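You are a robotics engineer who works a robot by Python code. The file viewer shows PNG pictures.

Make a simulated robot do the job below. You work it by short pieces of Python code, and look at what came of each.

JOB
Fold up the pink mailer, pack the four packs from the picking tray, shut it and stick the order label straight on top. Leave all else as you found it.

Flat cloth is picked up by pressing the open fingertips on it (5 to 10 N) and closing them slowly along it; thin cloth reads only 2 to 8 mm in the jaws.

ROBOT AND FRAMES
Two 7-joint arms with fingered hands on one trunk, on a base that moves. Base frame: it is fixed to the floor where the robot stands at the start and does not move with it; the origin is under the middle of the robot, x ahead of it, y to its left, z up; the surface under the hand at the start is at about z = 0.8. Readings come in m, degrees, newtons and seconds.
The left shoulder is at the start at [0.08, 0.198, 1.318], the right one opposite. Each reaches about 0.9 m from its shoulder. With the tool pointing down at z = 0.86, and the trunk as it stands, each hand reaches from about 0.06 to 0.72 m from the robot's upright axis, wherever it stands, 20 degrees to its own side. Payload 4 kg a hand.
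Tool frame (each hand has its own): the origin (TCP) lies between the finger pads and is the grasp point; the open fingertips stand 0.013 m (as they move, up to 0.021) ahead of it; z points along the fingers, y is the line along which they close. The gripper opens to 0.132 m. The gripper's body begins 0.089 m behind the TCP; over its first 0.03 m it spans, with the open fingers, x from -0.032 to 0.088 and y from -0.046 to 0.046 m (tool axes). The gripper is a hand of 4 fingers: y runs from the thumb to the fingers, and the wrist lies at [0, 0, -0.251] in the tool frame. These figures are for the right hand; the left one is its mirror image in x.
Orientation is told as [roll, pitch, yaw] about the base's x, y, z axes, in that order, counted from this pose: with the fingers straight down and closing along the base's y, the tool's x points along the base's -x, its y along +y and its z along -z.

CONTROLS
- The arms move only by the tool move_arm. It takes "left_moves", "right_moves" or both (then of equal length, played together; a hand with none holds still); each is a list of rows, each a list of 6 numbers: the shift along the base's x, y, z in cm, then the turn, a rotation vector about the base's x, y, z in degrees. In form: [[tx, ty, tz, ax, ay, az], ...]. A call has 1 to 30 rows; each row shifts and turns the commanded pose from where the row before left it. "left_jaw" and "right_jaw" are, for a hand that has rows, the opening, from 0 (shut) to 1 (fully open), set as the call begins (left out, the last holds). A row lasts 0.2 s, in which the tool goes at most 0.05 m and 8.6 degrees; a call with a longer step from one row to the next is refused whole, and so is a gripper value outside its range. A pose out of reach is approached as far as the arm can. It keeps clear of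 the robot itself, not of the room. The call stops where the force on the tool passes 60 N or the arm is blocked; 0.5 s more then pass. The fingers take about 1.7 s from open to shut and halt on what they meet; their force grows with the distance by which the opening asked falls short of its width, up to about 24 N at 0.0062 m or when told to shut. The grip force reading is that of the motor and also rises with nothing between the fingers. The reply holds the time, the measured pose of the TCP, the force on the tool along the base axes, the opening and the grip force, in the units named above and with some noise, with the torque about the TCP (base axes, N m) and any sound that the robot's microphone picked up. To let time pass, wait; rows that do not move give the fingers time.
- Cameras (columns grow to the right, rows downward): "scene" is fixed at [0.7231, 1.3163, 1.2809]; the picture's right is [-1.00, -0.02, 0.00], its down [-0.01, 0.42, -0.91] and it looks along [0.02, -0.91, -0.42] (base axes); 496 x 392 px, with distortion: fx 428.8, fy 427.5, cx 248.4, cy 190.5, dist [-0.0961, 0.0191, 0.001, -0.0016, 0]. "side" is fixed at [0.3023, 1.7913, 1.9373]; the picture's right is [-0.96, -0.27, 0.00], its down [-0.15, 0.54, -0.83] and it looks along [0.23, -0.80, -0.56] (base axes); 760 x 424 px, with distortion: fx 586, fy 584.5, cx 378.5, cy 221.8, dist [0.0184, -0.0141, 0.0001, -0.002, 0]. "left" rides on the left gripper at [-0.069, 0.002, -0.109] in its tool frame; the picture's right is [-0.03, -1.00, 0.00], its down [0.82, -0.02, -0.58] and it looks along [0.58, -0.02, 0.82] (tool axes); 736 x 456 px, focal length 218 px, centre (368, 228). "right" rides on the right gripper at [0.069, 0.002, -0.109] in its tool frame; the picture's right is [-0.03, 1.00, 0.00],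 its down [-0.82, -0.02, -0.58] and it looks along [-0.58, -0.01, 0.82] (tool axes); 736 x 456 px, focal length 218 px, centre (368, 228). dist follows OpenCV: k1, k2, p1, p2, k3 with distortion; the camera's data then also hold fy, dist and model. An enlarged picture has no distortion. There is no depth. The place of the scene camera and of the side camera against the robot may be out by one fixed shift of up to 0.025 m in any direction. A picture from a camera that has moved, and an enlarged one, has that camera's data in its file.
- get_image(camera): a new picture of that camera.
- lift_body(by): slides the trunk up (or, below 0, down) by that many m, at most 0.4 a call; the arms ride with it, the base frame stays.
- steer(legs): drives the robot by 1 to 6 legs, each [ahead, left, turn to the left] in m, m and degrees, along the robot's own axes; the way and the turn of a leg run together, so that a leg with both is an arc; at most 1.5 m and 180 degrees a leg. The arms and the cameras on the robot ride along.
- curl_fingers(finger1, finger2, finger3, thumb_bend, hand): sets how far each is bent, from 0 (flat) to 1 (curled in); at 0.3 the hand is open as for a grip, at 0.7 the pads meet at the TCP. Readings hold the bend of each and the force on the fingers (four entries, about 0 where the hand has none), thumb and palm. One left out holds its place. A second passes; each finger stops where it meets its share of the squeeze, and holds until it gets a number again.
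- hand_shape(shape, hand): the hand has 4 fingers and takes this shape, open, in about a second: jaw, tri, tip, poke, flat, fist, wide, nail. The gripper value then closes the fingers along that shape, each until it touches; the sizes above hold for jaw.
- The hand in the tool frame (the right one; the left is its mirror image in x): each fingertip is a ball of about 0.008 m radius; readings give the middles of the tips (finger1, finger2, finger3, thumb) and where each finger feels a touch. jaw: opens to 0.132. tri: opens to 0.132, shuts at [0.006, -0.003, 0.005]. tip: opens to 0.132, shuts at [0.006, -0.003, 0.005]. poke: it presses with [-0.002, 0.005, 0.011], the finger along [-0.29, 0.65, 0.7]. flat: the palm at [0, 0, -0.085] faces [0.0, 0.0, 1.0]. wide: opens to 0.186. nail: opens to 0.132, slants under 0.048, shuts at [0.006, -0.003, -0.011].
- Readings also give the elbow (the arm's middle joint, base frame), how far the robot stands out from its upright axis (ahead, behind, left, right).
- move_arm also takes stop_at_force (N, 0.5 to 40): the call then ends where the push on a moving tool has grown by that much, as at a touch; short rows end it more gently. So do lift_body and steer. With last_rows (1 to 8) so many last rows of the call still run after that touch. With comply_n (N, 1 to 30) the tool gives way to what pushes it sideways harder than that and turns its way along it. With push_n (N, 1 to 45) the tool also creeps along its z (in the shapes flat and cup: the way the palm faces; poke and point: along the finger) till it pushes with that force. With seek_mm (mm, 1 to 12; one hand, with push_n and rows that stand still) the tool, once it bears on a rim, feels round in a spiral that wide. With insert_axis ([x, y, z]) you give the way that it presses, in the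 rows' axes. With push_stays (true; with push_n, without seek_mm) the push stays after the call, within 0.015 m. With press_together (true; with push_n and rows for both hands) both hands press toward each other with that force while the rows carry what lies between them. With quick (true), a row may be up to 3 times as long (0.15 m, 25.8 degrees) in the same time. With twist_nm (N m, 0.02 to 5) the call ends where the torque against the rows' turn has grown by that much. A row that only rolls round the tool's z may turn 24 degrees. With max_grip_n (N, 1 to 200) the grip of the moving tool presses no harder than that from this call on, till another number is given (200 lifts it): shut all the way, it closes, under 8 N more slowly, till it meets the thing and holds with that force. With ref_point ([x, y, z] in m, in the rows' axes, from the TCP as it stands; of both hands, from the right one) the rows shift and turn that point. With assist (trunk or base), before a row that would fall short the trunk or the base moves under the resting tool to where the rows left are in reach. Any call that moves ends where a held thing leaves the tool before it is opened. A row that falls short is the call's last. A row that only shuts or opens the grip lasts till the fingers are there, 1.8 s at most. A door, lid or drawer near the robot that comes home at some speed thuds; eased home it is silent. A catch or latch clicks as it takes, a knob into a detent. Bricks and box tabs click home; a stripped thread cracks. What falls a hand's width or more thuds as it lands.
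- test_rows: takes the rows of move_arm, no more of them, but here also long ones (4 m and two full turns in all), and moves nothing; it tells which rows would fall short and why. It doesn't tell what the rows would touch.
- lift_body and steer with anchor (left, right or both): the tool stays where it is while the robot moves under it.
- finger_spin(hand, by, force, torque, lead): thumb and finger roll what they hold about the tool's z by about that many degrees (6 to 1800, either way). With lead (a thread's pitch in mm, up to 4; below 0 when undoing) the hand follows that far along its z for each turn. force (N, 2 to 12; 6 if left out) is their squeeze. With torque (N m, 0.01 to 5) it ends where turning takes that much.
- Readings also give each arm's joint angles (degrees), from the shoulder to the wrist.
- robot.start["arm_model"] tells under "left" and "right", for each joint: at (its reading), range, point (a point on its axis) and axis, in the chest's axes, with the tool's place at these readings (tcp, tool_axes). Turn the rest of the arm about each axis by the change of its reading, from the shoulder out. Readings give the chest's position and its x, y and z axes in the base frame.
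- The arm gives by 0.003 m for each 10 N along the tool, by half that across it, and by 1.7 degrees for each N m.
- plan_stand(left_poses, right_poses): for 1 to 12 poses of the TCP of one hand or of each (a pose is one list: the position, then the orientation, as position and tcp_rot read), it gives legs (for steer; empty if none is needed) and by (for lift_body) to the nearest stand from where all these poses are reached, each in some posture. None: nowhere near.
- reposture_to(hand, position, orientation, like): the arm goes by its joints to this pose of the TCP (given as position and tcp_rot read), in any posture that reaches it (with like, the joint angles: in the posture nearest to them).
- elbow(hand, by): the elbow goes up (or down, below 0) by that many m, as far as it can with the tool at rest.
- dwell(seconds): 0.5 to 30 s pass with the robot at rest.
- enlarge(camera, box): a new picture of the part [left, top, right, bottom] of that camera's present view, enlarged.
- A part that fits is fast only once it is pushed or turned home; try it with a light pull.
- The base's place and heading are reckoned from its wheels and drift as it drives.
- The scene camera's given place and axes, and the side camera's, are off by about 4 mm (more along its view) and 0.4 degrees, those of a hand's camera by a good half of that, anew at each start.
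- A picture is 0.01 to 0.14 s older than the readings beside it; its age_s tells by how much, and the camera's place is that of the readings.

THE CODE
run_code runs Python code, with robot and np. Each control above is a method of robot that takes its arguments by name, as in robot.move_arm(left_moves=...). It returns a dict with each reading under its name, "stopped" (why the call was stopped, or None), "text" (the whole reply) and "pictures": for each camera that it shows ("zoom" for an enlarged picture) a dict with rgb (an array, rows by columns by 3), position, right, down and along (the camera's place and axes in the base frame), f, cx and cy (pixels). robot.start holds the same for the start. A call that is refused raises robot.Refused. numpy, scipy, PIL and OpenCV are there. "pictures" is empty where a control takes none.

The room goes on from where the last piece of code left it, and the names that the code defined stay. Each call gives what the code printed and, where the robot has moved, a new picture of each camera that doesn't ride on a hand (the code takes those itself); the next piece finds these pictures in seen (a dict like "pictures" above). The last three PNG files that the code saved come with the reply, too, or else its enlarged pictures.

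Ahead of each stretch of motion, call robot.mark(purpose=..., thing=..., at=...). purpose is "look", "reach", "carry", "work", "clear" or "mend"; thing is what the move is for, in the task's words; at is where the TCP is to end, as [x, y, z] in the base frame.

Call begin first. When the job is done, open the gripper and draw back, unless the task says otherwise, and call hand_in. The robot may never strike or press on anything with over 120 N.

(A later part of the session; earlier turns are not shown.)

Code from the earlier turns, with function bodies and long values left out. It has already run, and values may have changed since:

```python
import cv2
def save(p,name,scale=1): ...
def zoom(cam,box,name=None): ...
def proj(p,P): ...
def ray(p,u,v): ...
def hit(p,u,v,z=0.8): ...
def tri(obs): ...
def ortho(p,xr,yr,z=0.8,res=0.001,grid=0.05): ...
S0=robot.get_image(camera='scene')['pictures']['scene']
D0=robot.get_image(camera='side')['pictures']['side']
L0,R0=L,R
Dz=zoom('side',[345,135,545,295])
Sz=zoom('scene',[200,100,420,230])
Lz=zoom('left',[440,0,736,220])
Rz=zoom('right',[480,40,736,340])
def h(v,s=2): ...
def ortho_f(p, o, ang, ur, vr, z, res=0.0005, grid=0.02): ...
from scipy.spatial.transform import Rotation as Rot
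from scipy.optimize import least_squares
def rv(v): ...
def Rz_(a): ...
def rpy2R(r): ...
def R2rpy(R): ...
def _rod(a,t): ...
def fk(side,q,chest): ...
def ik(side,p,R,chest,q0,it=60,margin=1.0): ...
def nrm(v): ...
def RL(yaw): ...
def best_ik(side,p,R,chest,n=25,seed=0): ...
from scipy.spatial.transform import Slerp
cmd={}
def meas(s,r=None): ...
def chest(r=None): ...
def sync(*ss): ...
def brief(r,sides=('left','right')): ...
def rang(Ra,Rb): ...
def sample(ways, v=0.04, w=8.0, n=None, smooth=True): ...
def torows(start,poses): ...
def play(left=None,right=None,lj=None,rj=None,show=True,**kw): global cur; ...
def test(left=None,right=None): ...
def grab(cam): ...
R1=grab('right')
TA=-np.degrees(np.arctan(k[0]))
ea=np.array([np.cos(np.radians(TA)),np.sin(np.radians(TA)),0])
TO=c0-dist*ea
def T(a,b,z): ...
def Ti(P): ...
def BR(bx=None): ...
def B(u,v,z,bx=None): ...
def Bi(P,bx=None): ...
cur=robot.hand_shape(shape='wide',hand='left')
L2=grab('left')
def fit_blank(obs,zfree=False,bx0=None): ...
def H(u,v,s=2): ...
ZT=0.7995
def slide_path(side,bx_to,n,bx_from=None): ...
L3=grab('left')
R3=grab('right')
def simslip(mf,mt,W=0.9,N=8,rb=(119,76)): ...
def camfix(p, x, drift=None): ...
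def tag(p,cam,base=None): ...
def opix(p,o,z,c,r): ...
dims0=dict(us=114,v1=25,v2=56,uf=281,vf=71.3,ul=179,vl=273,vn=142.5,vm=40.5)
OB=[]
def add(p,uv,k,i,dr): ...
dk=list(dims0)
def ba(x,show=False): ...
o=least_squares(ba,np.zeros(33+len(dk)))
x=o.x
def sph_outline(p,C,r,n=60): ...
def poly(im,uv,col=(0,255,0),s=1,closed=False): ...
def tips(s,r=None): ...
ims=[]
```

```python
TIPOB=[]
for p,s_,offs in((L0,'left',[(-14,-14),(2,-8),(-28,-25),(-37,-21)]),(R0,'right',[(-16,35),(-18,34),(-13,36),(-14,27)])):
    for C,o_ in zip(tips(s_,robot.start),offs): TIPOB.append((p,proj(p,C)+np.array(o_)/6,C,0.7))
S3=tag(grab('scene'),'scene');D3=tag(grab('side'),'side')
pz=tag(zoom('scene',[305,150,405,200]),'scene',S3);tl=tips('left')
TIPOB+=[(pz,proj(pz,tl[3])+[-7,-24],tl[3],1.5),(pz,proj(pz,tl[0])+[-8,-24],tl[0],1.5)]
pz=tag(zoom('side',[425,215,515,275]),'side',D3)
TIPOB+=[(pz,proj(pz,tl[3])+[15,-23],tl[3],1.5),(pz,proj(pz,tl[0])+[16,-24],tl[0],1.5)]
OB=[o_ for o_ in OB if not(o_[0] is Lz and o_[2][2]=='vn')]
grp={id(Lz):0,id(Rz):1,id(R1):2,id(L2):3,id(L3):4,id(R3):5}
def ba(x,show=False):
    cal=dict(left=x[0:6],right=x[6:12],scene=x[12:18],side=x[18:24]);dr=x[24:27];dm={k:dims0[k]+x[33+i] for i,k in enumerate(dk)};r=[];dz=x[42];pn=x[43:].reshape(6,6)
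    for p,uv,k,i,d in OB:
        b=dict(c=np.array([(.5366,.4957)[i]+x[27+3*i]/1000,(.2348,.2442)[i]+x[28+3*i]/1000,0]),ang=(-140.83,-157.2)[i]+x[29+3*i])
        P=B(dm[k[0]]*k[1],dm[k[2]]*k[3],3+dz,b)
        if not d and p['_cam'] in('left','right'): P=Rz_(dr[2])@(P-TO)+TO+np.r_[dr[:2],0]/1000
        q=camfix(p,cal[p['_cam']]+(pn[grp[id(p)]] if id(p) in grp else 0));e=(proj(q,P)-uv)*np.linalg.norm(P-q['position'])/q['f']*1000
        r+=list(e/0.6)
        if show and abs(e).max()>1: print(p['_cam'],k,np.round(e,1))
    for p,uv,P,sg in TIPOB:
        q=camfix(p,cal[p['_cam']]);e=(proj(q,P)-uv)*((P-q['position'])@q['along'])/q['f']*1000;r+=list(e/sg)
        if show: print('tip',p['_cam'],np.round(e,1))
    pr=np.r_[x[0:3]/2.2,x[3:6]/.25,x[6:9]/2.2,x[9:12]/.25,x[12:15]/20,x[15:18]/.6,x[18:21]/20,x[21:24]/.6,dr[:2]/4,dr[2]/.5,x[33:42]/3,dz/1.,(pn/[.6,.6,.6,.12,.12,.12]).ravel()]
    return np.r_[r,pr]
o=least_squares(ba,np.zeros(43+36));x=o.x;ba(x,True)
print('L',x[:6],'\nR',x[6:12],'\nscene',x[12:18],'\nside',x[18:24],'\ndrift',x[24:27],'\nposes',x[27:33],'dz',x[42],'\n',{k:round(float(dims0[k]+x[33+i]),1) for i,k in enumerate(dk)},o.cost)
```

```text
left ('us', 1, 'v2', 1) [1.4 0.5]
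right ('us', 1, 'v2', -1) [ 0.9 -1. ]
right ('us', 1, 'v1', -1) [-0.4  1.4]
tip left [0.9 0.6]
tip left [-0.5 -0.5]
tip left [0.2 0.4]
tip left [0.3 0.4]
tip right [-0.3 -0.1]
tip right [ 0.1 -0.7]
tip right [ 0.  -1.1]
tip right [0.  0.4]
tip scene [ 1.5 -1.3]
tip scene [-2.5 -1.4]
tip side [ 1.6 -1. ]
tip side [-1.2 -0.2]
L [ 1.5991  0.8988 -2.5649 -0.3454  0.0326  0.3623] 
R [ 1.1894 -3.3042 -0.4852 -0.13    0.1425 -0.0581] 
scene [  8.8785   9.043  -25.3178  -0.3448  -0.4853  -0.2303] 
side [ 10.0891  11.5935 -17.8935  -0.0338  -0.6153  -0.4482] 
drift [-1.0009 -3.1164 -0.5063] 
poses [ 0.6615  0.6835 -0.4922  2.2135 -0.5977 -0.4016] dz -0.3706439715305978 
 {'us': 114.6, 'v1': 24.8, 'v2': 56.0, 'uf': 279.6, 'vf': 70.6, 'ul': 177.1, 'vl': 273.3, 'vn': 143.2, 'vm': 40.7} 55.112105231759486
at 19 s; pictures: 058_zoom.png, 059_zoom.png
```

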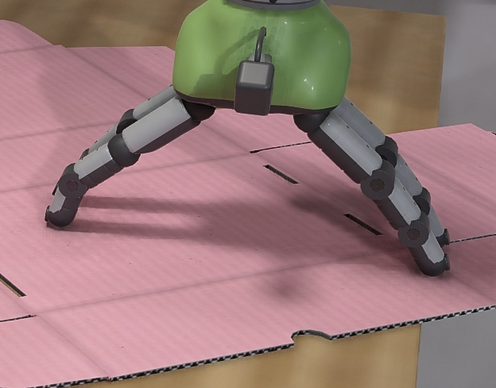

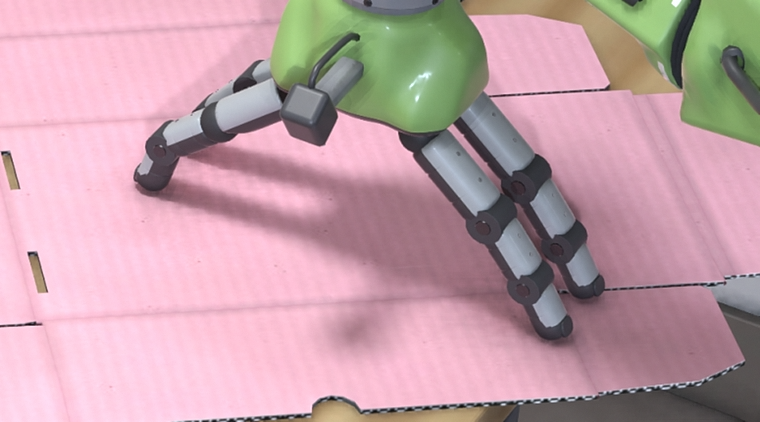

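```python
CAL=dict(left=x[0:6].copy(),right=x[6:12].copy(),scene=x[12:18].copy(),side=x[18:24].copy())
BX=dict(c=np.array([.4957+x[30]/1000,.2442+x[31]/1000,0]),ang=-157.2+x[32])
def grab(cam):
    p=tag(robot.get_image(camera=cam)['pictures'][cam],cam);return camfix(p,CAL[cam])
def zoom(cam,box,name=None):
    b=robot.get_image(camera=cam)['pictures'][cam]
    p=tag(robot.enlarge(camera=cam,box=[int(v) for v in box])['pictures']['zoom'],cam,b)
    if name: save(p,name)
    return camfix(p,CAL[cam])
R3c=camfix(R3,CAL['right'])
print([np.round(Ti(hit(R3c,*H(u,v),ZT)),1) for u,v in [(265,451),(500,446),(620,442),(1100,429),(1470,420)]])
Dc=camfix(D3,CAL['side']);print([np.round(Ti(hit(camfix(Dz,CAL['side']),u,v,ZT)),1) for u,v in [(650,172),(600,240),(490,366),(440,420)]])
print('blank',Ti(B(0,0,0)),BX['ang']-TA)
ps=zoom('scene',[305,150,405,200]);pd=zoom('side',[425,215,515,275])
P,R=meas('left')
for nm,a,b in(('f base',(313,123),(420,143)),('f k2',(377,185),(486,227)),('f k3',(412,234),(524,290)),('f tip',(431,262),(552,325)),('t base',(200,108),(283,95)),('t k2',(122,150),(211,123)),('t k3',(71,185),(160,146)),('t tip',(59,214),(150,178)),('cam',(255,88),(310,115))):
    out=[]
    for p,uv in((ps,a),(pd,b)):
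        o_,d=ray(p,*uv);o_=R.T@(o_-P);d=R.T@d;xx=-0.018 if nm[2:] in('tip','base') else (-0.078 if nm=='cam' else -0.028)
        out.append(np.round((o_+d*(xx-o_[0])/d[0])*1000))
    print(nm,out)
save(np.zeros((8,8,3),'u1'),'a.png')
```

```text
[array([  -4.6, -470.9,    0. ]), array([  -3.4, -312.1,    0. ]), array([  -4. , -231.7,    0. ]), array([-3.8, 81.5,  0. ]), array([ -2.9, 315.7,   0. ])]
[array([  -9.1, -444.5,   -0. ]), array([ -15.8, -244.3,   -0. ]), array([-9.4, 76.4, -0. ]), array([ -4.5, 195.4,  -0. ])]
blank [147.4701  -0.4666   0.    ] -140.26944371292058
f base [array([-18.,  31., -84.]), array([-18.,  30., -82.])]
f k2 [array([-28.,  68., -56.]), array([-28.,  69., -58.])]
f k3 [array([-28.,  89., -30.]), array([-28.,  90., -32.])]
f tip [array([-18., 101., -11.]), array([-18., 102., -10.])]
t base [array([-18., -30., -85.]), array([-18., -39., -82.])]
t k2 [array([-28., -69., -59.]), array([-28., -69., -61.])]
t k3 [array([-28., -95., -35.]), array([-28., -94., -39.])]
t tip [array([ -18., -103.,  -12.]), array([ -18., -104.,  -11.])]
cam [array([ -78.,    2., -121.]), array([ -78.,    2., -122.])]
at 19 s; pictures: a.png
```

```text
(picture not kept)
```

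```python
TO=TO-0.0037*ea
HW=76.5;HL=120;HH=76.5
def mir(P): return [(-u,v) for u,v in P]
PAN={} # name: (parent, hinge point (u,v), outward dir (u,v), outline)
PAN['base']=(None,None,None,[(-HL,-HW),(HL,-HW),(HL,HW),(-HL,HW)])
PAN['front']=('base',(0,-HW),(0,-1),[(-117,-HW),(117,-HW),(117,-153),(10,-153),(7,-146),(0,-143),(-7,-146),(-10,-153),(-117,-153)])
PAN['back']=('base',(0,HW),(0,1),[(-117,HW),(117,HW),(117,153),(-117,153)])
PAN['lid']=('back',(0,153),(0,1),[(-110,153),(110,153),(110,303.5),(-110,303.5)])
PAN['tuck']=('lid',(0,303.5),(0,1),[(-105.5,303.5),(105.5,303.5),(105.5,356),(100,370),(86,376),(-86,376),(-100,370),(-105.5,356)])
for n_,sg in(('R',1),('L',-1)):
    f=lambda P:[(sg*u,v) for u,v in P]
    PAN['eF'+n_]=('front',(sg*117,-100),(sg,0),f([(117,-78.5),(186,-78.5),(190,-82),(190,-136),(164,-149),(117,-151.5)]))
    PAN['eB'+n_]=('back',(sg*117,100),(sg,0),f([(117,78.5),(186,78.5),(190,82),(190,136),(164,149),(117,151.5)]))
    PAN['o'+n_]=('base',(sg*HL,0),(sg,0),f([(HL,-77),(197.5,-77),(197.5,77),(HL,77)]))
    PAN['s'+n_]=('o'+n_,(sg*197.5,0),(sg,0),f([(197.5,-73.5),(203.7,-73.5),(203.7,73.5),(197.5,73.5)]))
    PAN['i'+n_]=('s'+n_,(sg*203.7,0),(sg,0),f([(203.7,-73.5),(279.6,-70.6),(279.6,-55),(282.6,-54),(282.6,-27),(279.6,-26),(279.6,26),(282.6,27),(282.6,54),(279.6,55),(279.6,70.6),(203.7,73.5)]))
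    PAN['d'+n_]=('lid',(sg*110,200),(sg,0),f([(110,154),(125,157),(142,168),(160,189),(177.5,219),(177.5,273.3),(110,297)]))
ANG={k:0. for k in PAN}
def frames(A=None):
    A={**ANG,**(A or {})};Fm={'base':(np.eye(3),np.array([0,0,1.5]))}
    for k,(par,hp,od,_) in PAN.items():
        if par is None: continue
        ax=np.cross([od[0],od[1],0],[0,0,1.]);Rk=_rod(ax,np.radians(A[k]));hp3=np.array([hp[0],hp[1],0.])
        Rp,tp=Fm[par];Fm[k]=(Rp@Rk,tp+Rp@(hp3-Rk@hp3))
    return Fm   # flat (u,v,w) -> box frame mm; w=0 mid-plane, +w the inner face
def pp(k,u,v,w=0,A=None): Rk,t=frames(A)[k];return Rk@np.array([u,v,w],float)+t
def Bw(X,bx=None): bx=bx or BX; return np.r_[bx['c'][:2],ZT]+np.asarray(X)@BR(bx).T/1000
def polydist(Q,pl):
    pl=np.array(pl,float);a=pl;b=np.roll(pl,-1,0);ab=b-a
    t=np.clip(((Q[:,None]-a)*ab).sum(-1)/(ab**2).sum(-1),0,1);d=np.linalg.norm(Q[:,None]-a-t[...,None]*ab,axis=-1).min(1)
    c=((a[:,1]>Q[:,None,1])!=(b[:,1]>Q[:,None,1]))&(Q[:,None,0]<a[:,0]+(Q[:,None,1]-a[:,1])*ab[:,0]/np.where(ab[:,1]==0,1e-9,ab[:,1]))
    return np.where(c.sum(1)%2==1,0,d)
def finger2d(ytip,ztip,slant=0):
    tip=np.array([ytip,ztip],float);k3=tip-23*np.array([np.sin(np.radians(slant)),np.cos(np.radians(slant))]);b=np.array([30,-86.]);d=k3-b;D=np.linalg.norm(d);d/=D
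    al=min(46,(D*D+46**2-32**2)/(2*D));pe=np.sqrt(max(0,46**2-al*al));k2=b+d*al+pe*np.array([d[1],-d[0]]);return b,k2,k3,tip
def handmodel(side,ytip=8,ztip=None,slant=0):
    if ztip is None: ztip=5+8*(1-((ytip-41)/33.)**2)
    b,k2,k3,tip=finger2d(ytip,ztip,slant);S=[];lab=[];m=1 if side=='right' else -1
    for sx in(1,-1):
        for sy in(1,-1):
            nm={(1,1):'f1',(-1,1):'f2',(-1,-1):'f3',(1,-1):'th'}[(sx,sy)]
            for a,c,r0,r1,n,l in((tip,k3,8,9,7,'d'),(k3,k2,9.5,10,8,'m'),(k2,b,10.5,11,8,'p')):
                for i,f in enumerate(np.linspace(0,1,n)):
                    y,z=a+(c-a)*f;S.append([m*sx*18,sy*y,z,r0+(r1-r0)*f]);lab.append(nm+('T' if l=='d' and i==0 else l))
    for X in np.linspace(-25,25,5):
        for Y in np.linspace(-36,36,7):
            for Z in(-97,-112,-128): S.append([X,Y,Z,10]);lab.append('palm')
    for Z in(-150,-170,-190): S.append([0,0,Z,38]);lab.append('wrist')
    for Z in(-215,-245): S.append([0,0,Z,48]);lab.append('wrist')
    for X in(45,60): S.append([m*X,2,-122,8]);lab.append('cam')
    S.append([m*76,2,-119,16]);lab.append('cam')
    for Z in(-112,-124,-136):
        for Y in(-10,10): S.append([-m*38,Y,Z,8]);lab.append('plug')
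    return np.array(S,float),np.array(lab)
def clear(hm,p,R,A=None,bx=None,only=None,table=True):
    S,lab=hm;W=p+S[:,:3]@R.T/1000;bx=bx or BX
    X=(W-np.r_[bx['c'][:2],ZT])@BR(bx)*1000;out={}
    for k,(Rk,t) in frames(A).items():
        if only and k not in only: continue
        Q=(X-t)@Rk;d=np.hypot(polydist(Q[:,:2],PAN[k][3]),np.maximum(abs(Q[:,2])-1.5,0))-S[:,3];i=d.argmin();out[k]=(round(float(d[i]),1),str(lab[i]),np.round(Q[i]))
    if table and not only:
        a=(W-TO)@ea*1000;z=(W[:,2]-ZT)*1000
        d=np.hypot(np.maximum(-a,0),np.maximum(np.maximum(z,-30-z),0))-S[:,3];i=d.argmin();out['table']=(round(float(d[i]),1),str(lab[i]),np.round([a[i],z[i]]))
    return out
def near(c,lim=12): return {k:v[:2] for k,v in sorted(c.items(),key=lambda kv:kv[1][0]) if v[0]<lim}
def draw(p,A=None,bx=None,s=1,hands=(),col=(0,255,0),only=None):
    im=cv2.resize(p['rgb'],None,fx=s,fy=s,interpolation=cv2.INTER_CUBIC) if s!=1 else p['rgb'].copy()
    for k,(Rk,t) in frames(A).items():
        if only and k not in only: continue
        pl=np.array(PAN[k][3]+PAN[k][3][:1],float);pl=np.vstack([np.linspace(a,b,5) for a,b in zip(pl[:-1],pl[1:])])
        poly(im,proj(p,Bw(np.c_[pl,np.zeros(len(pl))]@Rk.T+t,bx)),col,s)
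    for sd in hands:
        for C in tips(sd): poly(im,sph_outline(p,C,0.008),(0,0,255),s)
    return im
def Rtool(z,x):
    z=nrm(z);x=np.array(x,float);x=nrm(x-z*(x@z));return np.array([x,np.cross(z,x),z]).T
def Rb(side,z,cam,bx=None):
    # fingers along z, camera towards cam, both in box axes
    return BR(bx)@Rtool(z,np.array(cam,float)*(1 if side=='right' else -1))
def at(pt_tool,P,R): return (P-R@np.array(pt_tool)/1000,R)
def sd_(a): return np.sin(np.radians(a))
def cd_(a): return np.cos(np.radians(a))
WIDE=handmodel('left',102,-12,25);SHUT={s:handmodel(s) for s in('left','right')}
Rhold=Rb('left',[0,sd_(35),-cd_(35)],[0,-1,0])
hp=at([-18,0,-13],B(-3,-10,3+8+6),Rhold)
for th in(0,115,120,125): print(th,near(clear(WIDE,*hp,{'back':th}),25))
lift=(cmd['left'][0]+[0,0,.012],cmd['left'][1])
pl1=sample([cmd['left'],lift+(0.012,),hp],w=7)
print(len(pl1),[min(v[0] for v in clear(WIDE,*q).values()) for q in pl1])
to=dict(c=np.r_[T(5,-40,0)[:2],0],ang=TA-148)
sv=cmd['left'];cmd['left']=hp;pl2=slide_path('left',to,14);cmd['left']=sv
test(left=pl1+pl2)
print(Ti(pl2[-1][0]-0.25*pl2[-1][1][:,2]),Ti(meas('right')[0]))
```

```text
0 {'base': (5.2, 'f1T'), 'table': (8.2, 'f1T'), 'oL': (12.0, 'thT'), 'oR': (16.8, 'f1T')}
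115 {'base': (5.2, 'f1T'), 'table': (8.2, 'f1T'), 'oL': (12.0, 'thT'), 'oR': (16.8, 'f1T'), 'lid': (24.4, 'plug')}
120 {'base': (5.2, 'f1T'), 'table': (8.2, 'f1T'), 'lid': (10.5, 'plug'), 'oL': (12.0, 'thT'), 'oR': (16.8, 'f1T'), 'tuck': (17.3, 'wrist'), 'back': (21.7, 'f2T'), 'eBL': (24.0, 'f3T'), 'dL': (24.7, 'f3d')}
125 {'tuck': (-5.5, 'wrist'), 'lid': (-3.5, 'plug'), 'base': (5.2, 'f1T'), 'table': (8.2, 'f1T'), 'oL': (12.0, 'thT'), 'back': (15.6, 'f3m'), 'oR': (16.8, 'f1T'), 'dL': (18.5, 'f3d'), 'eBL': (19.3, 'f3T'), 'dR': (21.2, 'f2d'), 'eBR': (22.4, 'f2T')}
9 [10.2, 9.3, 7.6, 6.2, 5.1, 4.4, 4.2, 4.4, 5.2]
left hand would fall short: row 8, 9 (row 8: joint 5 at its end (1 is at the shoulder); short by 0.01 m and 5.0 degrees; another posture of the arm reaches the last pose; with assist the robot looks for a place from which the rows are in reach)
left fingertips at the last pose, as now bent (base frame): [[0.248, 0.236, 0.809], [0.256, 0.207, 0.829], [0.454, 0.258, 0.832], [0.445, 0.287, 0.811]]
[-61.9775  72.8476 221.4634] [ -85.9697 -153.6716  131.8   ]
at 19 s; pictures: scene, side
```

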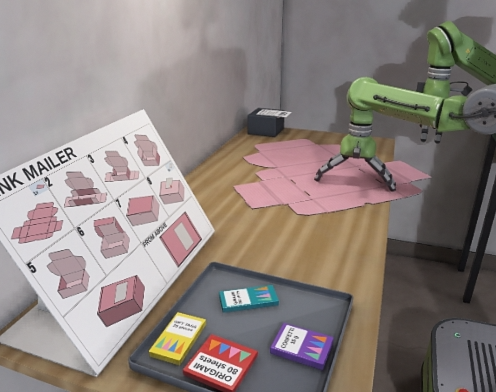

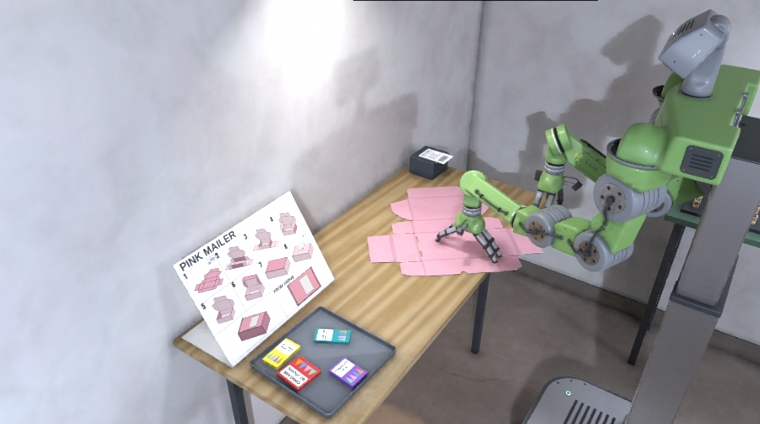

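```python
def holdpose(tilt,u,v,dz,bx=None):
    R=Rb('left',[0,sd_(tilt),-cd_(tilt)],[0,-1,0],bx);return at([-18,0,-13],B(u,v,3+7.5+dz,bx),R)
def bxi(a,b,f): return dict(c=a['c']+(b['c']-a['c'])*f,ang=a['ang']+(b['ang']-a['ang'])*f)
def ease(n,k=0.6): f=np.arange(1,n+1)/n;return f-k*np.sin(2*np.pi*f)/(2*np.pi)
for tl_ in(35,30):
    hp=holdpose(5,-3,-8,5)
    pl1=sample([cmd['left'],lift+(0.012,),hp],w=7)
    pl2=[holdpose(5+(tl_-5)*f**1.5,-3,-8-8*np.radians((tl_-5)*f**1.5),0,bxi(BX,to,f)) for f in ease(14)]
    test(left=pl1+pl2)
    print({th:near(clear(WIDE,*pl2[-1],{'back':th},to),20) for th in(120,)})
q=np.array(cur['left_joint angles'])
for p_,R_ in pl1+pl2: q,e=ik('left',p_,R_,chest(),q);print(np.round(q),round(e,4))
```

```text
left hand would fall short: row 19, 21 (row 19: joint 5 at its end (1 is at the shoulder); short by 0.006 m and 1.0 degrees; another posture of the arm reaches the last pose; with assist the robot looks for a place from which the rows are in reach)
left fingertips at the last pose, as now bent (base frame): [[0.248, 0.238, 0.803], [0.255, 0.209, 0.823], [0.453, 0.26, 0.825], [0.444, 0.289, 0.805]]
{120: {'base': (-1.3, 'f1T'), 'table': (1.7, 'thT'), 'oL': (8.4, 'thT'), 'oR': (14.0, 'f1T'), 'lid': (15.6, 'plug')}}
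every row is in reach
left fingertips at the last pose, as now bent (base frame): [[0.248, 0.238, 0.803], [0.255, 0.207, 0.82], [0.454, 0.258, 0.822], [0.444, 0.289, 0.805]]
{120: {'base': (-1.4, 'f1T'), 'table': (1.6, 'thT'), 'tuck': (4.2, 'wrist'), 'lid': (6.2, 'plug'), 'oL': (8.4, 'thT'), 'oR': (14.0, 'f1T')}}
[-24.   9.  58.  27. 142. 115. -13.] 0.0001
[-24.   9.  57.  29. 143. 115.  -7.] 0.0
[-23.   9.  56.  30. 144. 114.  -1.] 0.0
[-23.  11.  53.  30. 145. 113.   6.] 0.0
[-22.  14.  50.  30. 146. 111.  13.] 0.0
[-21.  18.  46.  29. 147. 109.  20.] 0.0
[-21.  23.  41.  28. 149. 106.  27.] 0.0
[-21.  22.  41.  29. 149. 106.  28.] 0.0001
[-21.  20.  42.  30. 149. 106.  27.] 0.0001
[-22.  17.  45.  32. 149. 107.  27.] 0.0
[-22.  13.  47.  34. 149. 107.  27.] 0.0
[-23.   8.  50.  38. 150. 107.  27.] 0.0
[-23.   2.  53.  43. 151. 107.  27.] 0.0
[-24.  -5.  56.  48. 153. 106.  27.] 0.0
[-24. -11.  58.  53. 156. 104.  28.] 0.0
[-25. -16.  59.  59. 159. 101.  29.] 0.0
[-25. -21.  59.  63. 162.  98.  29.] 0.0
[-25. -20.  51.  73. 163.  99.  29.] 0.0001
[-25. -16.  38.  85. 163. 101.  28.] 0.0001
[-25. -11.  26.  96. 163. 103.  28.] 0.0001
[-25.  -5.  11. 106. 163. 104.  28.] 0.0002
at 19 s; pictures: scene, side
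```

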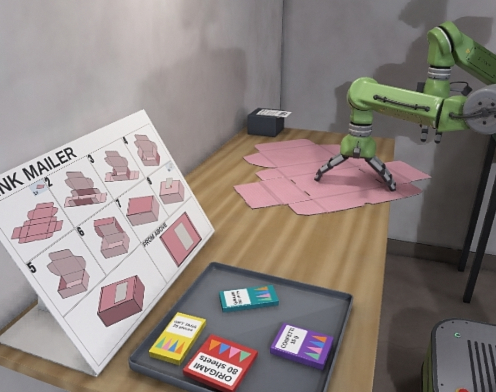

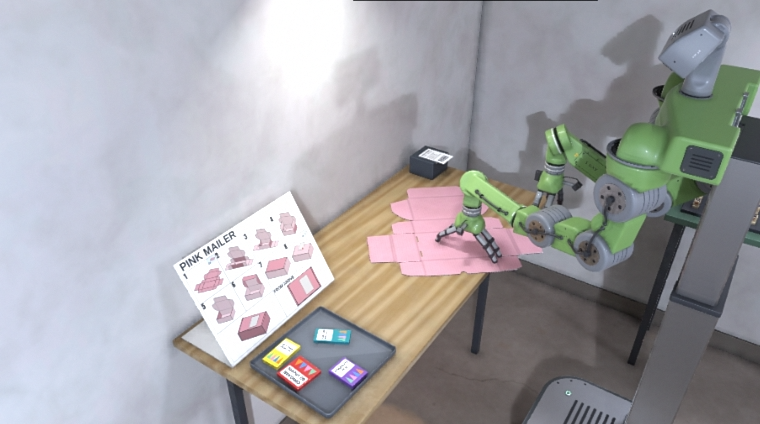

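```python
hp_up=holdpose(35,-3,-10,65);hp=holdpose(35,-3,-10,5)
o=best_ik('left',*hp_up,chest(),n=40)
for m,q in o[:10]: print(round(m),np.round(q))
q=[q for m,q in o if q[5]<0][0];qL=q.copy()
sq=dict(c=np.r_[T(60,0,0)[:2],0],ang=TA-75)
b35=dict(c=np.r_[T(110,-40,0)[:2],0],ang=TA-125)
seq=[hp,holdpose(35,-3,-10,0,to),holdpose(0,-3,-10,0,b35),holdpose(0,-50,-10,0,b35),(B(-170,-90,50,sq),Rb('left',[1,0,-1],[-1,0,0],sq)),(B(-170,90,50,sq),Rb('left',[1,0,-1],[-1,0,0],sq)),(B(-270,-55,-20,sq),Rb('left',[1,.3,-.4],[0,0,-1],sq)),(B(-80,0,30,sq),Rb('left',[0,0,-1],[-1,0,0],sq))]
prev=hp_up
for g in seq:
    for p_,R_ in sample([prev,g]): q,e=ik('left',p_,R_,chest(),q)
    prev=g;print(np.round(q),round(e,4))
# the swing of the joint-space change
q0,_=ik('left',cmd['left'][0]+[0,0,.07],cmd['left'][1],chest(),cur['left_joint angles'])
for f in np.linspace(0,1,6): print(np.round(Ti(fk('left',q0+(qL-q0)*f,chest())[0])))
```

```text
57 [ -13.    5.   31.   77.   52. -102.  -92.]
36 [ -13.   15.   10.   91.   54. -106.  -89.]
35 [ -13.   16.    9.   92.   54. -106.  -89.]
33 [ -13.   -8.   62.   51.   48.  -91. -100.]
31 [ -13.   -9.   64.   49.   47.  -90. -100.]
29 [ -13.   19.    3.   96.   54. -106.  -88.]
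24 [ -13.   21.   -2.   98.   54. -107.  -88.]
20 [ -13.  -12.   75.   37.   46.  -85. -104.]
11 [ -13.   28.  -15.  105.   54. -107.  -88.]
10 [ -13.   28.  -16.  105.   54. -107.  -88.]
[ -13.    6.   24.   74.   47.  -90. -100.] 0.0
[-24. -17.  29.  96.  47. -93. -95.] 0.0
[ -27.   26.   25.   46.   41. -120.  -57.] 0.0001
[ -22.   29.   22.   44.   40. -118.  -63.] 0.0
[  25.  -35.   42.  100.  100. -138. -122.] 0.0
[  21.    3.   32.   68.   93. -130. -128.] 0.0
[  55.  -19.   26.   74.  117. -138. -146.] 0.0001
[ -18.   -6.   46.   71.   58. -145.  -89.] 0.0001
[100.  -2.  68.]
[282.  99. 153.]
[349.  71. 315.]
[308. -52. 365.]
[ 232. -117.  241.]
[161.  -8.  75.]
at 19 s; pictures: none, as the robot has not moved
```

```python
robot.mark(purpose='mend',thing='pink mailer',at=[float(x) for x in hp[0]])
play(left=sample([cmd['left'],(cmd['left'][0]+[0,0,.07],cmd['left'][1])],v=0.025),show=False)
try:
    cur=robot.reposture_to(hand='left',position=[float(x) for x in hp_up[0]],orientation=[float(x) for x in R2rpy(hp_up[1])],like=[float(x) for x in qL]);sync('left');brief(cur)
except robot.Refused as e: print('refused',e)
```

```text
t=25.4 stopped=None
 left p=[0.5051, 0.2348, 0.8745] rot=[-0.2, 34.9, 112.2] F=[0.2, 0.5, 0.0] M=[0.02, 0.0, -0.01] gap=0.184 fingerF=[0.0, 0.0, 0.0, 0.0, 0.0, 0.1] q=[-13, 4, 34, 76, 52, -102, -92]
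 right p=[0.2263, 0.1683, 0.9311] rot=[0.0, 0.1, -17.6] F=[0.8, 0.7, 0.5] M=[0.04, -0.02, 0.0] gap=0.132 fingerF=[0.1, 0.0, 0.0, 0.1, 0.1, 0.0] q=[-8, -58, 96, 80, 107, 163, 25]
at 25 s; pictures: scene, side
```

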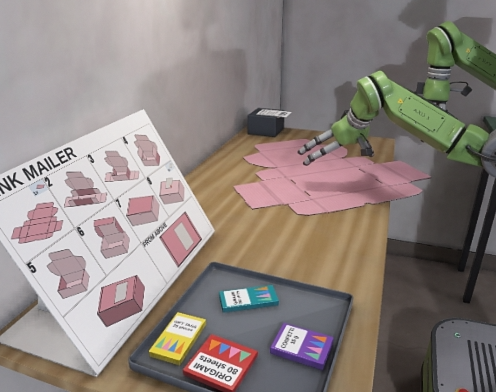

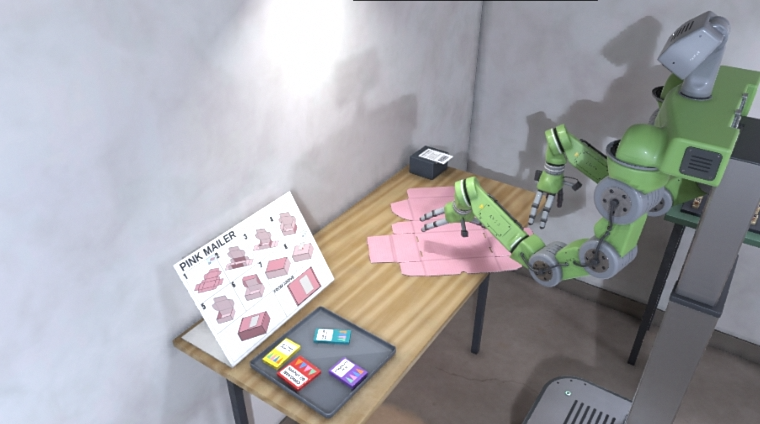

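```python
def holdpose(tilt,u,v,dz,bx=None):
    R=Rb('left',[0,sd_(tilt),-cd_(tilt)],[0,-1,0],bx);R=rv(-0.5*BR(bx)[:,1])@R;return at([-18,0,-13],B(u,v,3+7.5+dz,bx),R)
robot.mark(purpose='reach',thing='pink mailer',at=[float(x) for x in holdpose(35,-2,-10,0)[0]])
play(left=sample([cmd['left'],holdpose(35,-2,-10,7)],v=0.025),show=False)
play(left=[holdpose(35,-2,-10,7-2*i) for i in range(1,9)],stop_at_force=7)
print([np.round(Bi(t),1) for t in tips('left')])
pl=slide_path('left',to,12)
test(left=pl)
```

```text
t=28.5 stopped=stopped in row 8 (left hand): the force on the tool changed by as much as was asked; the commanded pose now lies on the row's line, as far along as the tool got
 left p=[0.5063, 0.2326, 0.8091] rot=[0.6, 34.9, 113.0] F=[0.4, -0.6, 2.4] M=[0.05, -0.03, -0.03] gap=0.185 fingerF=[1.0, 0.0, 0.0, 0.1, 1.0, 0.0] q=[-13, 4, 27, 71, 47, -89, -100]
  left_touch: [[-0.0214, 0.102, -0.007], None, None, [-0.0225, -0.1019, -0.0088]]
  left joints allow a turn about the tool's z of: [70.0, -280.0]
  stopped in row 8 (left hand): the force on the tool changed by as much as was asked; the commanded pose now lies on the row's line, as far along as the tool got
  err left [0. 0. 0.] mm 0.0 deg
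[array([98. , -8.3, 11. ]), array([96.8, 21.3, 30.5]), array([-105.2,   21.2,   28.5]), array([-104.5,  -10. ,    9.8])]
every row is in reach
left fingertips at the last pose, as now bent (base frame): [[0.248, 0.232, 0.81], [0.257, 0.203, 0.829], [0.452, 0.255, 0.827], [0.444, 0.284, 0.808]]
at 28 s; pictures: scene, side
```

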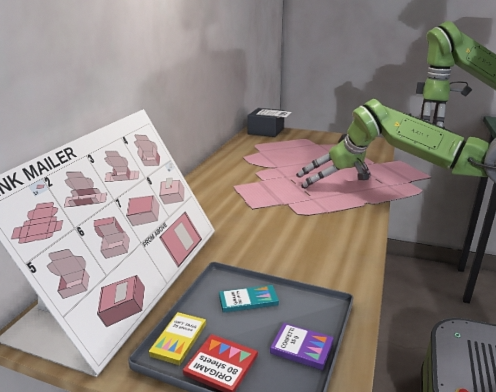

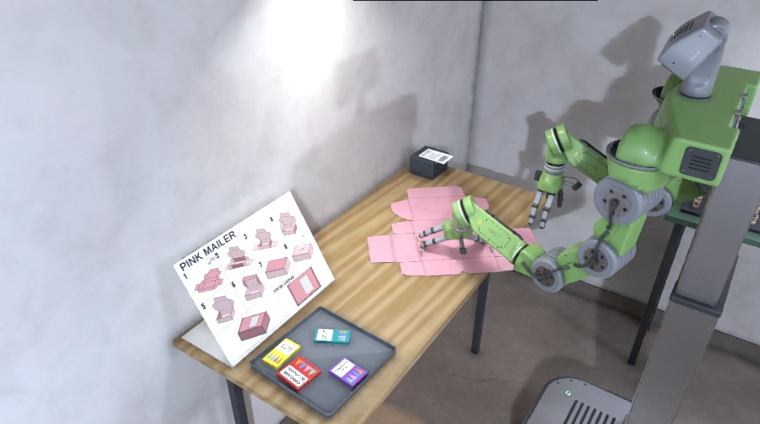

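```python
rel_before=Bi(meas('left')[0])
robot.mark(purpose='work',thing='pink mailer',at=[float(x) for x in pl[-1][0]])
try:
    play(left=[cmd['left']]*3+pl,push_n=14,insert_axis=[0,0,-1])
    BX=to
except robot.Refused as e: print('refused',e)
L4=grab('left');R4=grab('right');D4=zoom('side',[345,150,585,310]);S4=zoom('scene',[230,110,496,260])
save(draw(R4,s=2),'a.png');save(np.vstack([draw(L4),draw(D4)[:,:736]]),'b.png')
print([np.round(Bi(t),1) for t in tips('left')])
```

```text
t=31.9 stopped=None
 left p=[0.3535, 0.236, 0.8078] rot=[-0.4, 35.0, 104.4] F=[4.9, 0.4, 12.1] M=[0.36, -0.44, -0.05] gap=0.185 fingerF=[3.8, 0.0, 0.0, 0.1, 8.5, 0.0] q=[-24, -19, 34, 92, 46, -92, -96]
  left_touch: [[-0.0224, 0.1015, -0.0084], None, None, [-0.0233, -0.1072, -0.0096]]
  left joints allow a turn about the tool's z of: [80.0, -280.0]
  err left [0. 0. 0.] mm 0.0 deg
[array([98.2, -7.4,  8.2]), array([97.4, 22.1, 27.7]), array([-104.6,   23. ,   28.7]), array([-104.6,   -8.2,   10.7])]
at 32 s; pictures: scene, side, a.png, b.png
```

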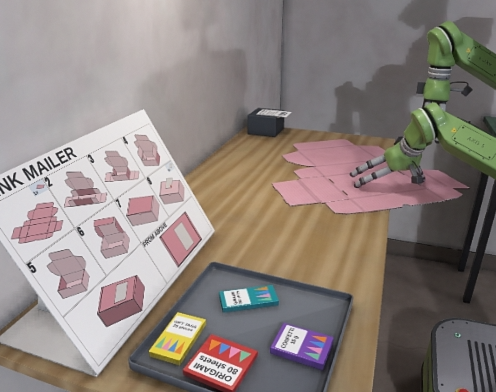

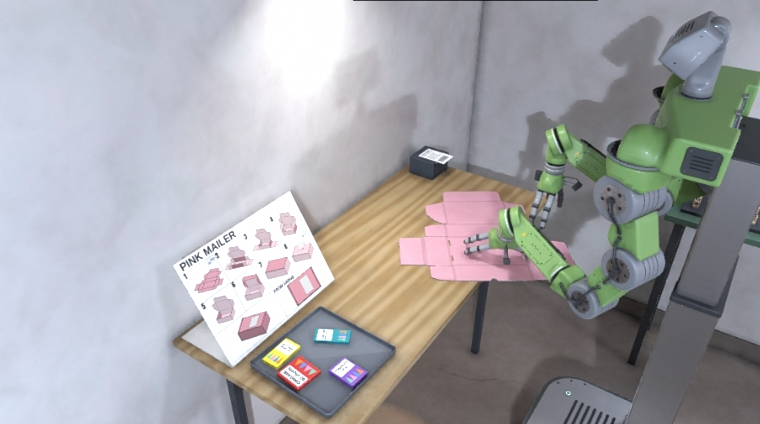

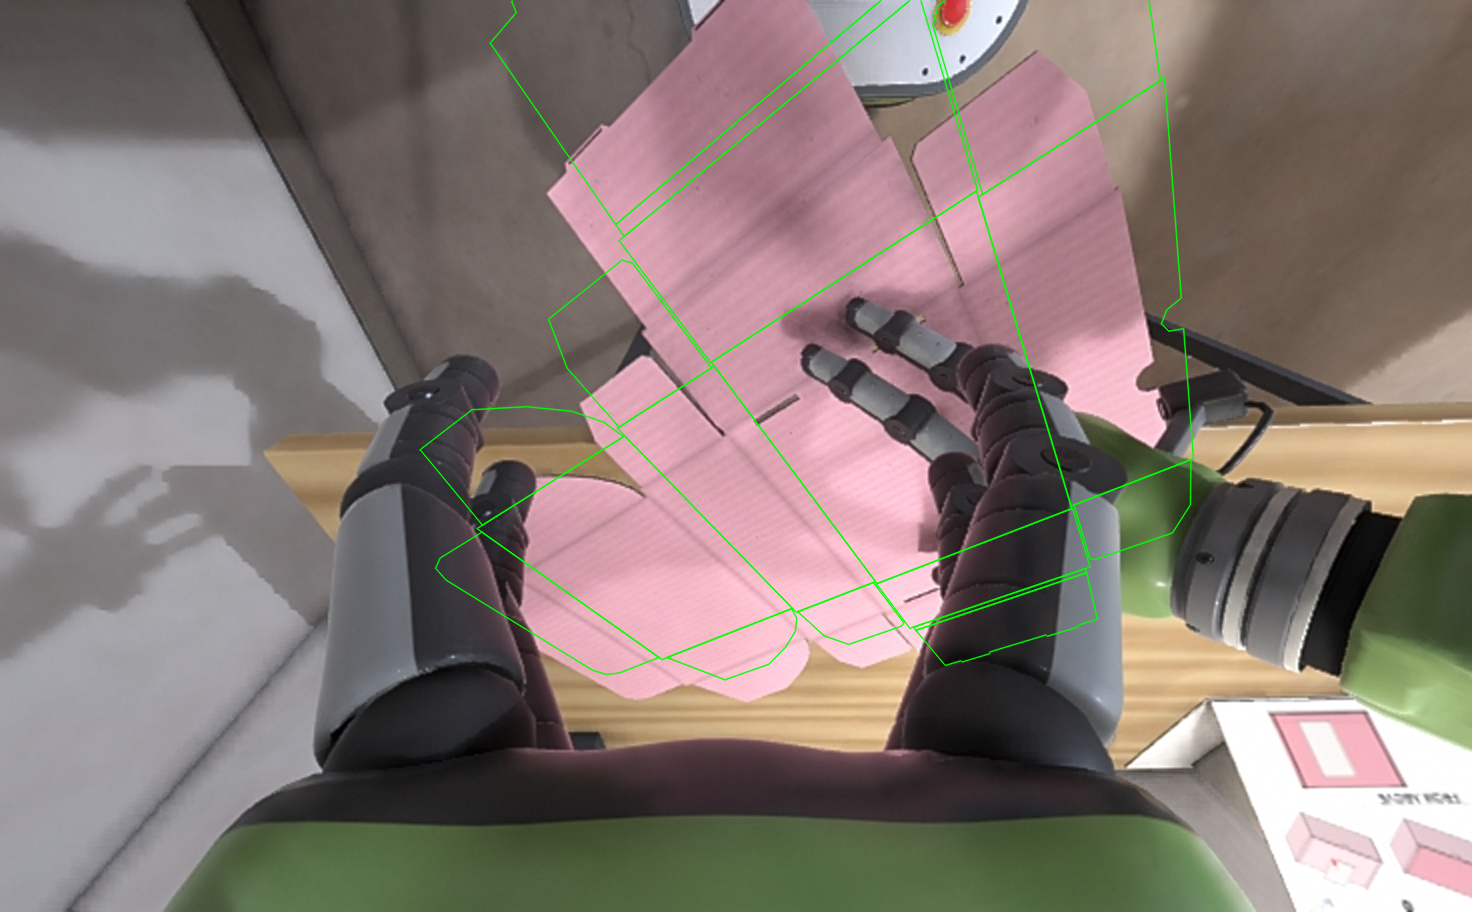

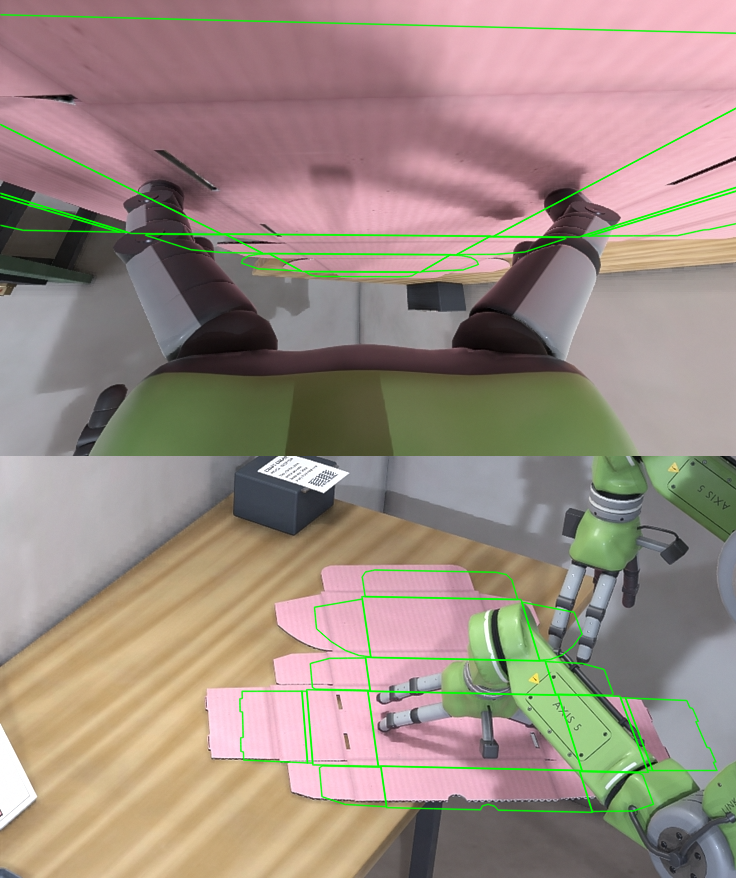

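```python
obs=[(R4,H(798,398),(114.6,24.8,3)),(R4,H(757,422),(114.6,56,3)),(R4,H(723,434),(117,77.7,3)),(R4,H(962,286),(117,-77.7,3)),(R4,H(643,496),(111,153,3)),(R4,H(905,601),(-114.6,56,3)),(R4,H(863,667),(-190,136,3)),(R4,H(1153,360),(10,-153,3))]
BX=fit_blank(obs,True,to);BX=fit_blank(obs,False,to)
print([np.round(Bi(t),1) for t in tips('left')])
for nm,uv in(('wall corner',(108,140)),('ear root',(130,110)),('ear end',(180,90)),('com',(0,70))): print(nm,np.round(Ti(B(*uv,0))))
save(draw(R4,s=2),'a.png')
a=zoom('scene',[400,160,490,225]);save(draw(a,s=2),'b.png')
```

```text
fit [   0.3883    0.2446 -162.5788   -0.1228] table [ 46.2599 -32.1427] rel ang -145.24671548701616 res [-0.8 -1.6 -1.3 -0.4  0.9  1.  -0.7  0.4  1.5 -0.7  0.1  0.6 -0.3  0.5
  0.7  0.4]
fit [   0.3883    0.2446 -162.5812    0.    ] table [ 46.2079 -32.1813] rel ang -145.24903277763423 res [-0.8 -1.6 -1.3 -0.4  0.9  1.  -0.6  0.4  1.5 -0.6  0.1  0.6 -0.3  0.5
  0.8  0.4]
[array([136.1, -29.2,   8.2]), array([136.7,   0.4,  27.7]), array([-65. ,  10.9,  28.7]), array([-66.5, -20.3,  10.7])]
wall corner [  37. -209.    0.]
ear root [   2. -197.    0.]
ear end [ -50. -209.    0.]
com [ 86. -90.   0.]
at 32 s; pictures: a.png, b.png
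```

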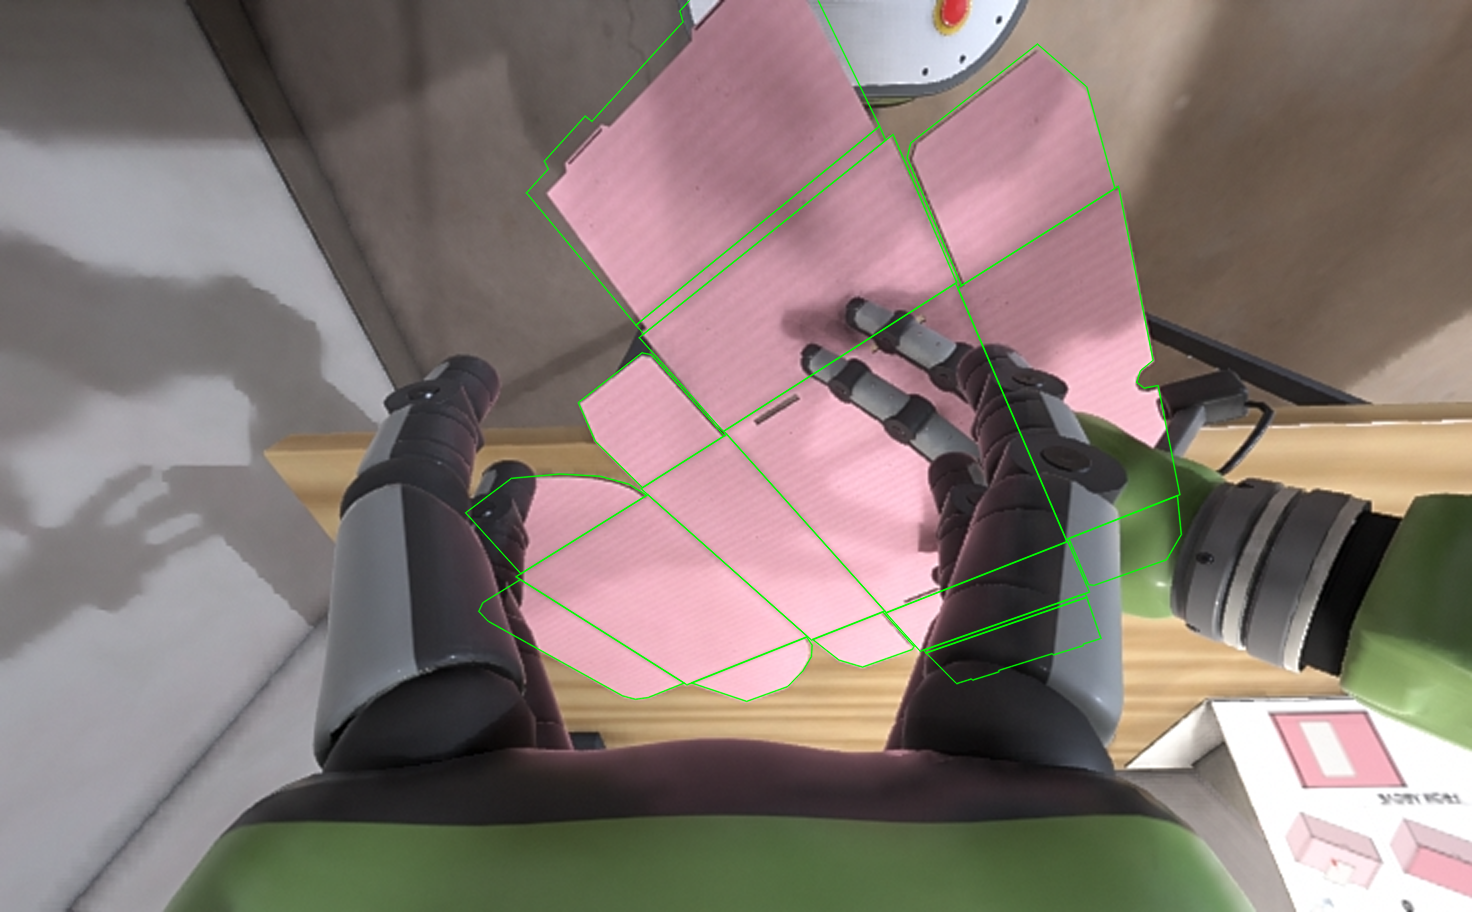

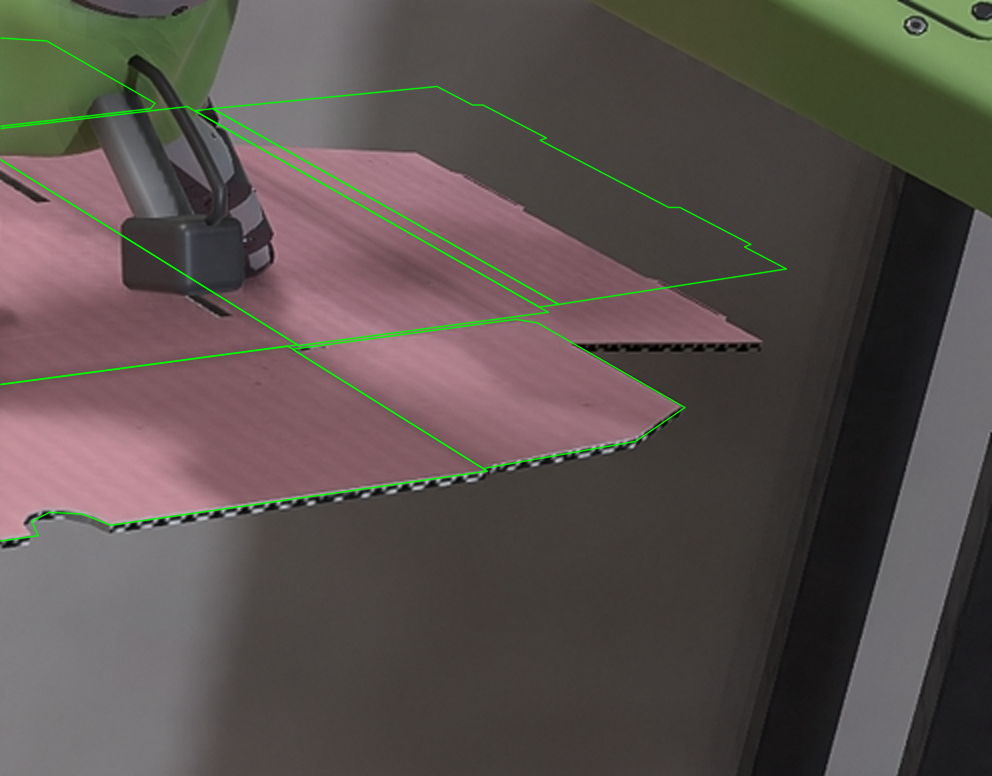

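```python
def rot_about(pose,P0,axis,ang):
    Rm=rv(nrm(axis)*ang);return (P0+Rm@(pose[0]-P0),Rm@pose[1])
Rg=Rb('right',[-cd_(10),-sd_(10),0],[0,1,0])
gB=at([0,0,5],B(173,120,1.0),Rg)
preB=(gB[0]-0.055*Rg[:,2],Rg)
def backpose(th): return rot_about(gB,B(0,HW,1.5),BR()[:,0],th)
HALF=handmodel('right',21)
print('grasp open',near(clear(HALF,*gB,{'oR':-8})))
for th in(0,30,60,90,110,125): print(th,near(clear(SHUT['right'],*backpose(th),{'back':th,'oR':-8}),15))
p0,Ra=cmd['right']
mid=(preB[0]+np.array([0,0,.075])-0.02*Rg[:,2],Slerp([0,1],Rot.from_matrix([Ra,Rg]))(0.65).as_matrix())
pr=sample([cmd['right'],mid,(preB[0]+[0,0,.004],Rg),gB+(0.015,)],w=8)
print(len(pr),[min(v[0] for v in clear(handmodel('right',max(21,74-8*i)),*q,{'oR':-8}).values()) for i,q in enumerate(pr)])
pf=[backpose(th) for th in np.arange(12,126,14)]
test(right=pr);test(right=pr[1::2]+[gB]+pf)
q=np.array(cur['right_joint angles'])
for p_,R_ in pr+pf: q,e=ik('right',p_,R_,chest(),q);print(np.round(q),round(e,4))
```

```text
grasp open {'table': (3.3, 'f1T'), 'eBR': (9.8, 'thm')}
0 {'eBR': (-2.5, 'f3d'), 'table': (6.9, 'f1T')}
30 {'eBR': (-2.5, 'f3d')}
60 {'eBR': (-2.5, 'f3d')}
90 {'eBR': (-2.5, 'f3d')}
110 {'eBR': (-2.5, 'f3d')}
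125 {'eBR': (-2.5, 'f3d'), 'iR': (11.8, 'f3p')}
23 [114.8, 109.2, 102.8, 97.2, 91.0, 87.0, 88.1, 88.3, 85.2, 81.1, 76.4, 71.5, 65.8, 57.4, 45.2, 33.0, 28.1, 30.5, 28.1, 22.1, 14.3, 11.3, 3.3]
right hand would fall short: row 5, 7, 8, 9, 10, 11, 12, 13, 14, 15, 16, 17, 18, 19, 20 (row 5: the arm would meet the robot's body; short by 0.012 m and 6.0 degrees; another posture of the arm reaches the last pose; with assist the robot looks for a place from which the rows are in reach)
right fingertips at the last pose, as now bent (base frame): [[0.266, 0.061, 0.727], [0.249, 0.093, 0.727], [0.249, 0.094, 0.875], [0.266, 0.062, 0.875]]
right hand would fall short: row 3, 4, 5, 6, 7, 8, 9, 10, 11, 12, 13, 14, 15, 16, 17, 18, 19, 20, 21 (row 3: the arm would meet the robot's body; short by 0.025 m and 14.0 degrees; the last pose is in reach with the trunk moved by 0.05 m; with assist the robot looks for a place from which the rows are in reach)
right fingertips at the last pose, as now bent (base frame): [[0.256, 0.094, 0.894], [0.256, 0.073, 0.865], [0.219, 0.19, 0.782], [0.219, 0.21, 0.811]]
[ -7. -58.  88.  91. 110. 156.  23.] 0.0
[ -4. -58.  78. 102. 115. 148.  22.] 0.0
[ -1. -57.  69. 112. 122. 138.  21.] 0.0
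[  3. -56.  59. 121. 131. 127.  19.] 0.0001
[  9. -56.  50. 128. 141. 115.  16.] 0.0001
[ 16. -56.  43. 132. 153. 103.  10.] 0.0002
[ 26. -43.  18. 145. 163. 100.  -2.] 0.0002
[ 24. -41.  15. 146. 163.  97.  -4.] 0.0279
[ 18. -43.  13. 146. 163.  86.   0.] 0.0553
[  8. -49.   7. 146. 163.  62.  14.] 0.0791
[  2. -50.  -2. 146. 163.  41.  24.] 0.0974
[ -0. -65.  19. 129. 163.  22.  32.] 0.1126
[ -1. -65.  18. 125. 163.  10.  34.] 0.1263
[  74.  -45.   33.   99.  111. -115.  149.] 0.0001
[  74.  -39.   31.   92.  117. -120.  143.] 0.0
[  73.  -34.   28.   85.  123. -125.  138.] 0.0
[  72.  -28.   26.   78.  128. -131.  132.] 0.0
[  70.  -22.   23.   71.  132. -136.  128.] 0.0
[  67.  -16.   21.   64.  137. -141.  124.] 0.0
[  65.  -15.   20.   64.  136. -140.  122.] 0.0001
[  63.  -15.   19.   64.  134. -136.  119.] 0.0
[  59.  -16.   19.   65.  132. -130.  115.] 0.0
[  55.  -16.   18.   66.  129. -124.  112.] 0.0
[  55.  -18.   19.   71.  128. -123.  103.] 0.0
[  55.  -21.   20.   77.  125. -122.   91.] 0.0
[  56.  -25.   20.   83.  123. -120.   79.] 0.0
[  56.  -28.   20.   89.  120. -117.   66.] 0.0
[  56.  -31.   19.   94.  118. -114.   52.] 0.0
[  56.  -34.   18.   99.  116. -111.   36.] 0.0
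[  56.  -37.   16.  102.  114. -107.   20.] 0.0
[  56.  -39.   14.  105.  114. -104.    2.] 0.0
[  56.  -40.   11.  106.  114. -101.  -16.] 0.0
at 32 s; pictures: scene, side
```

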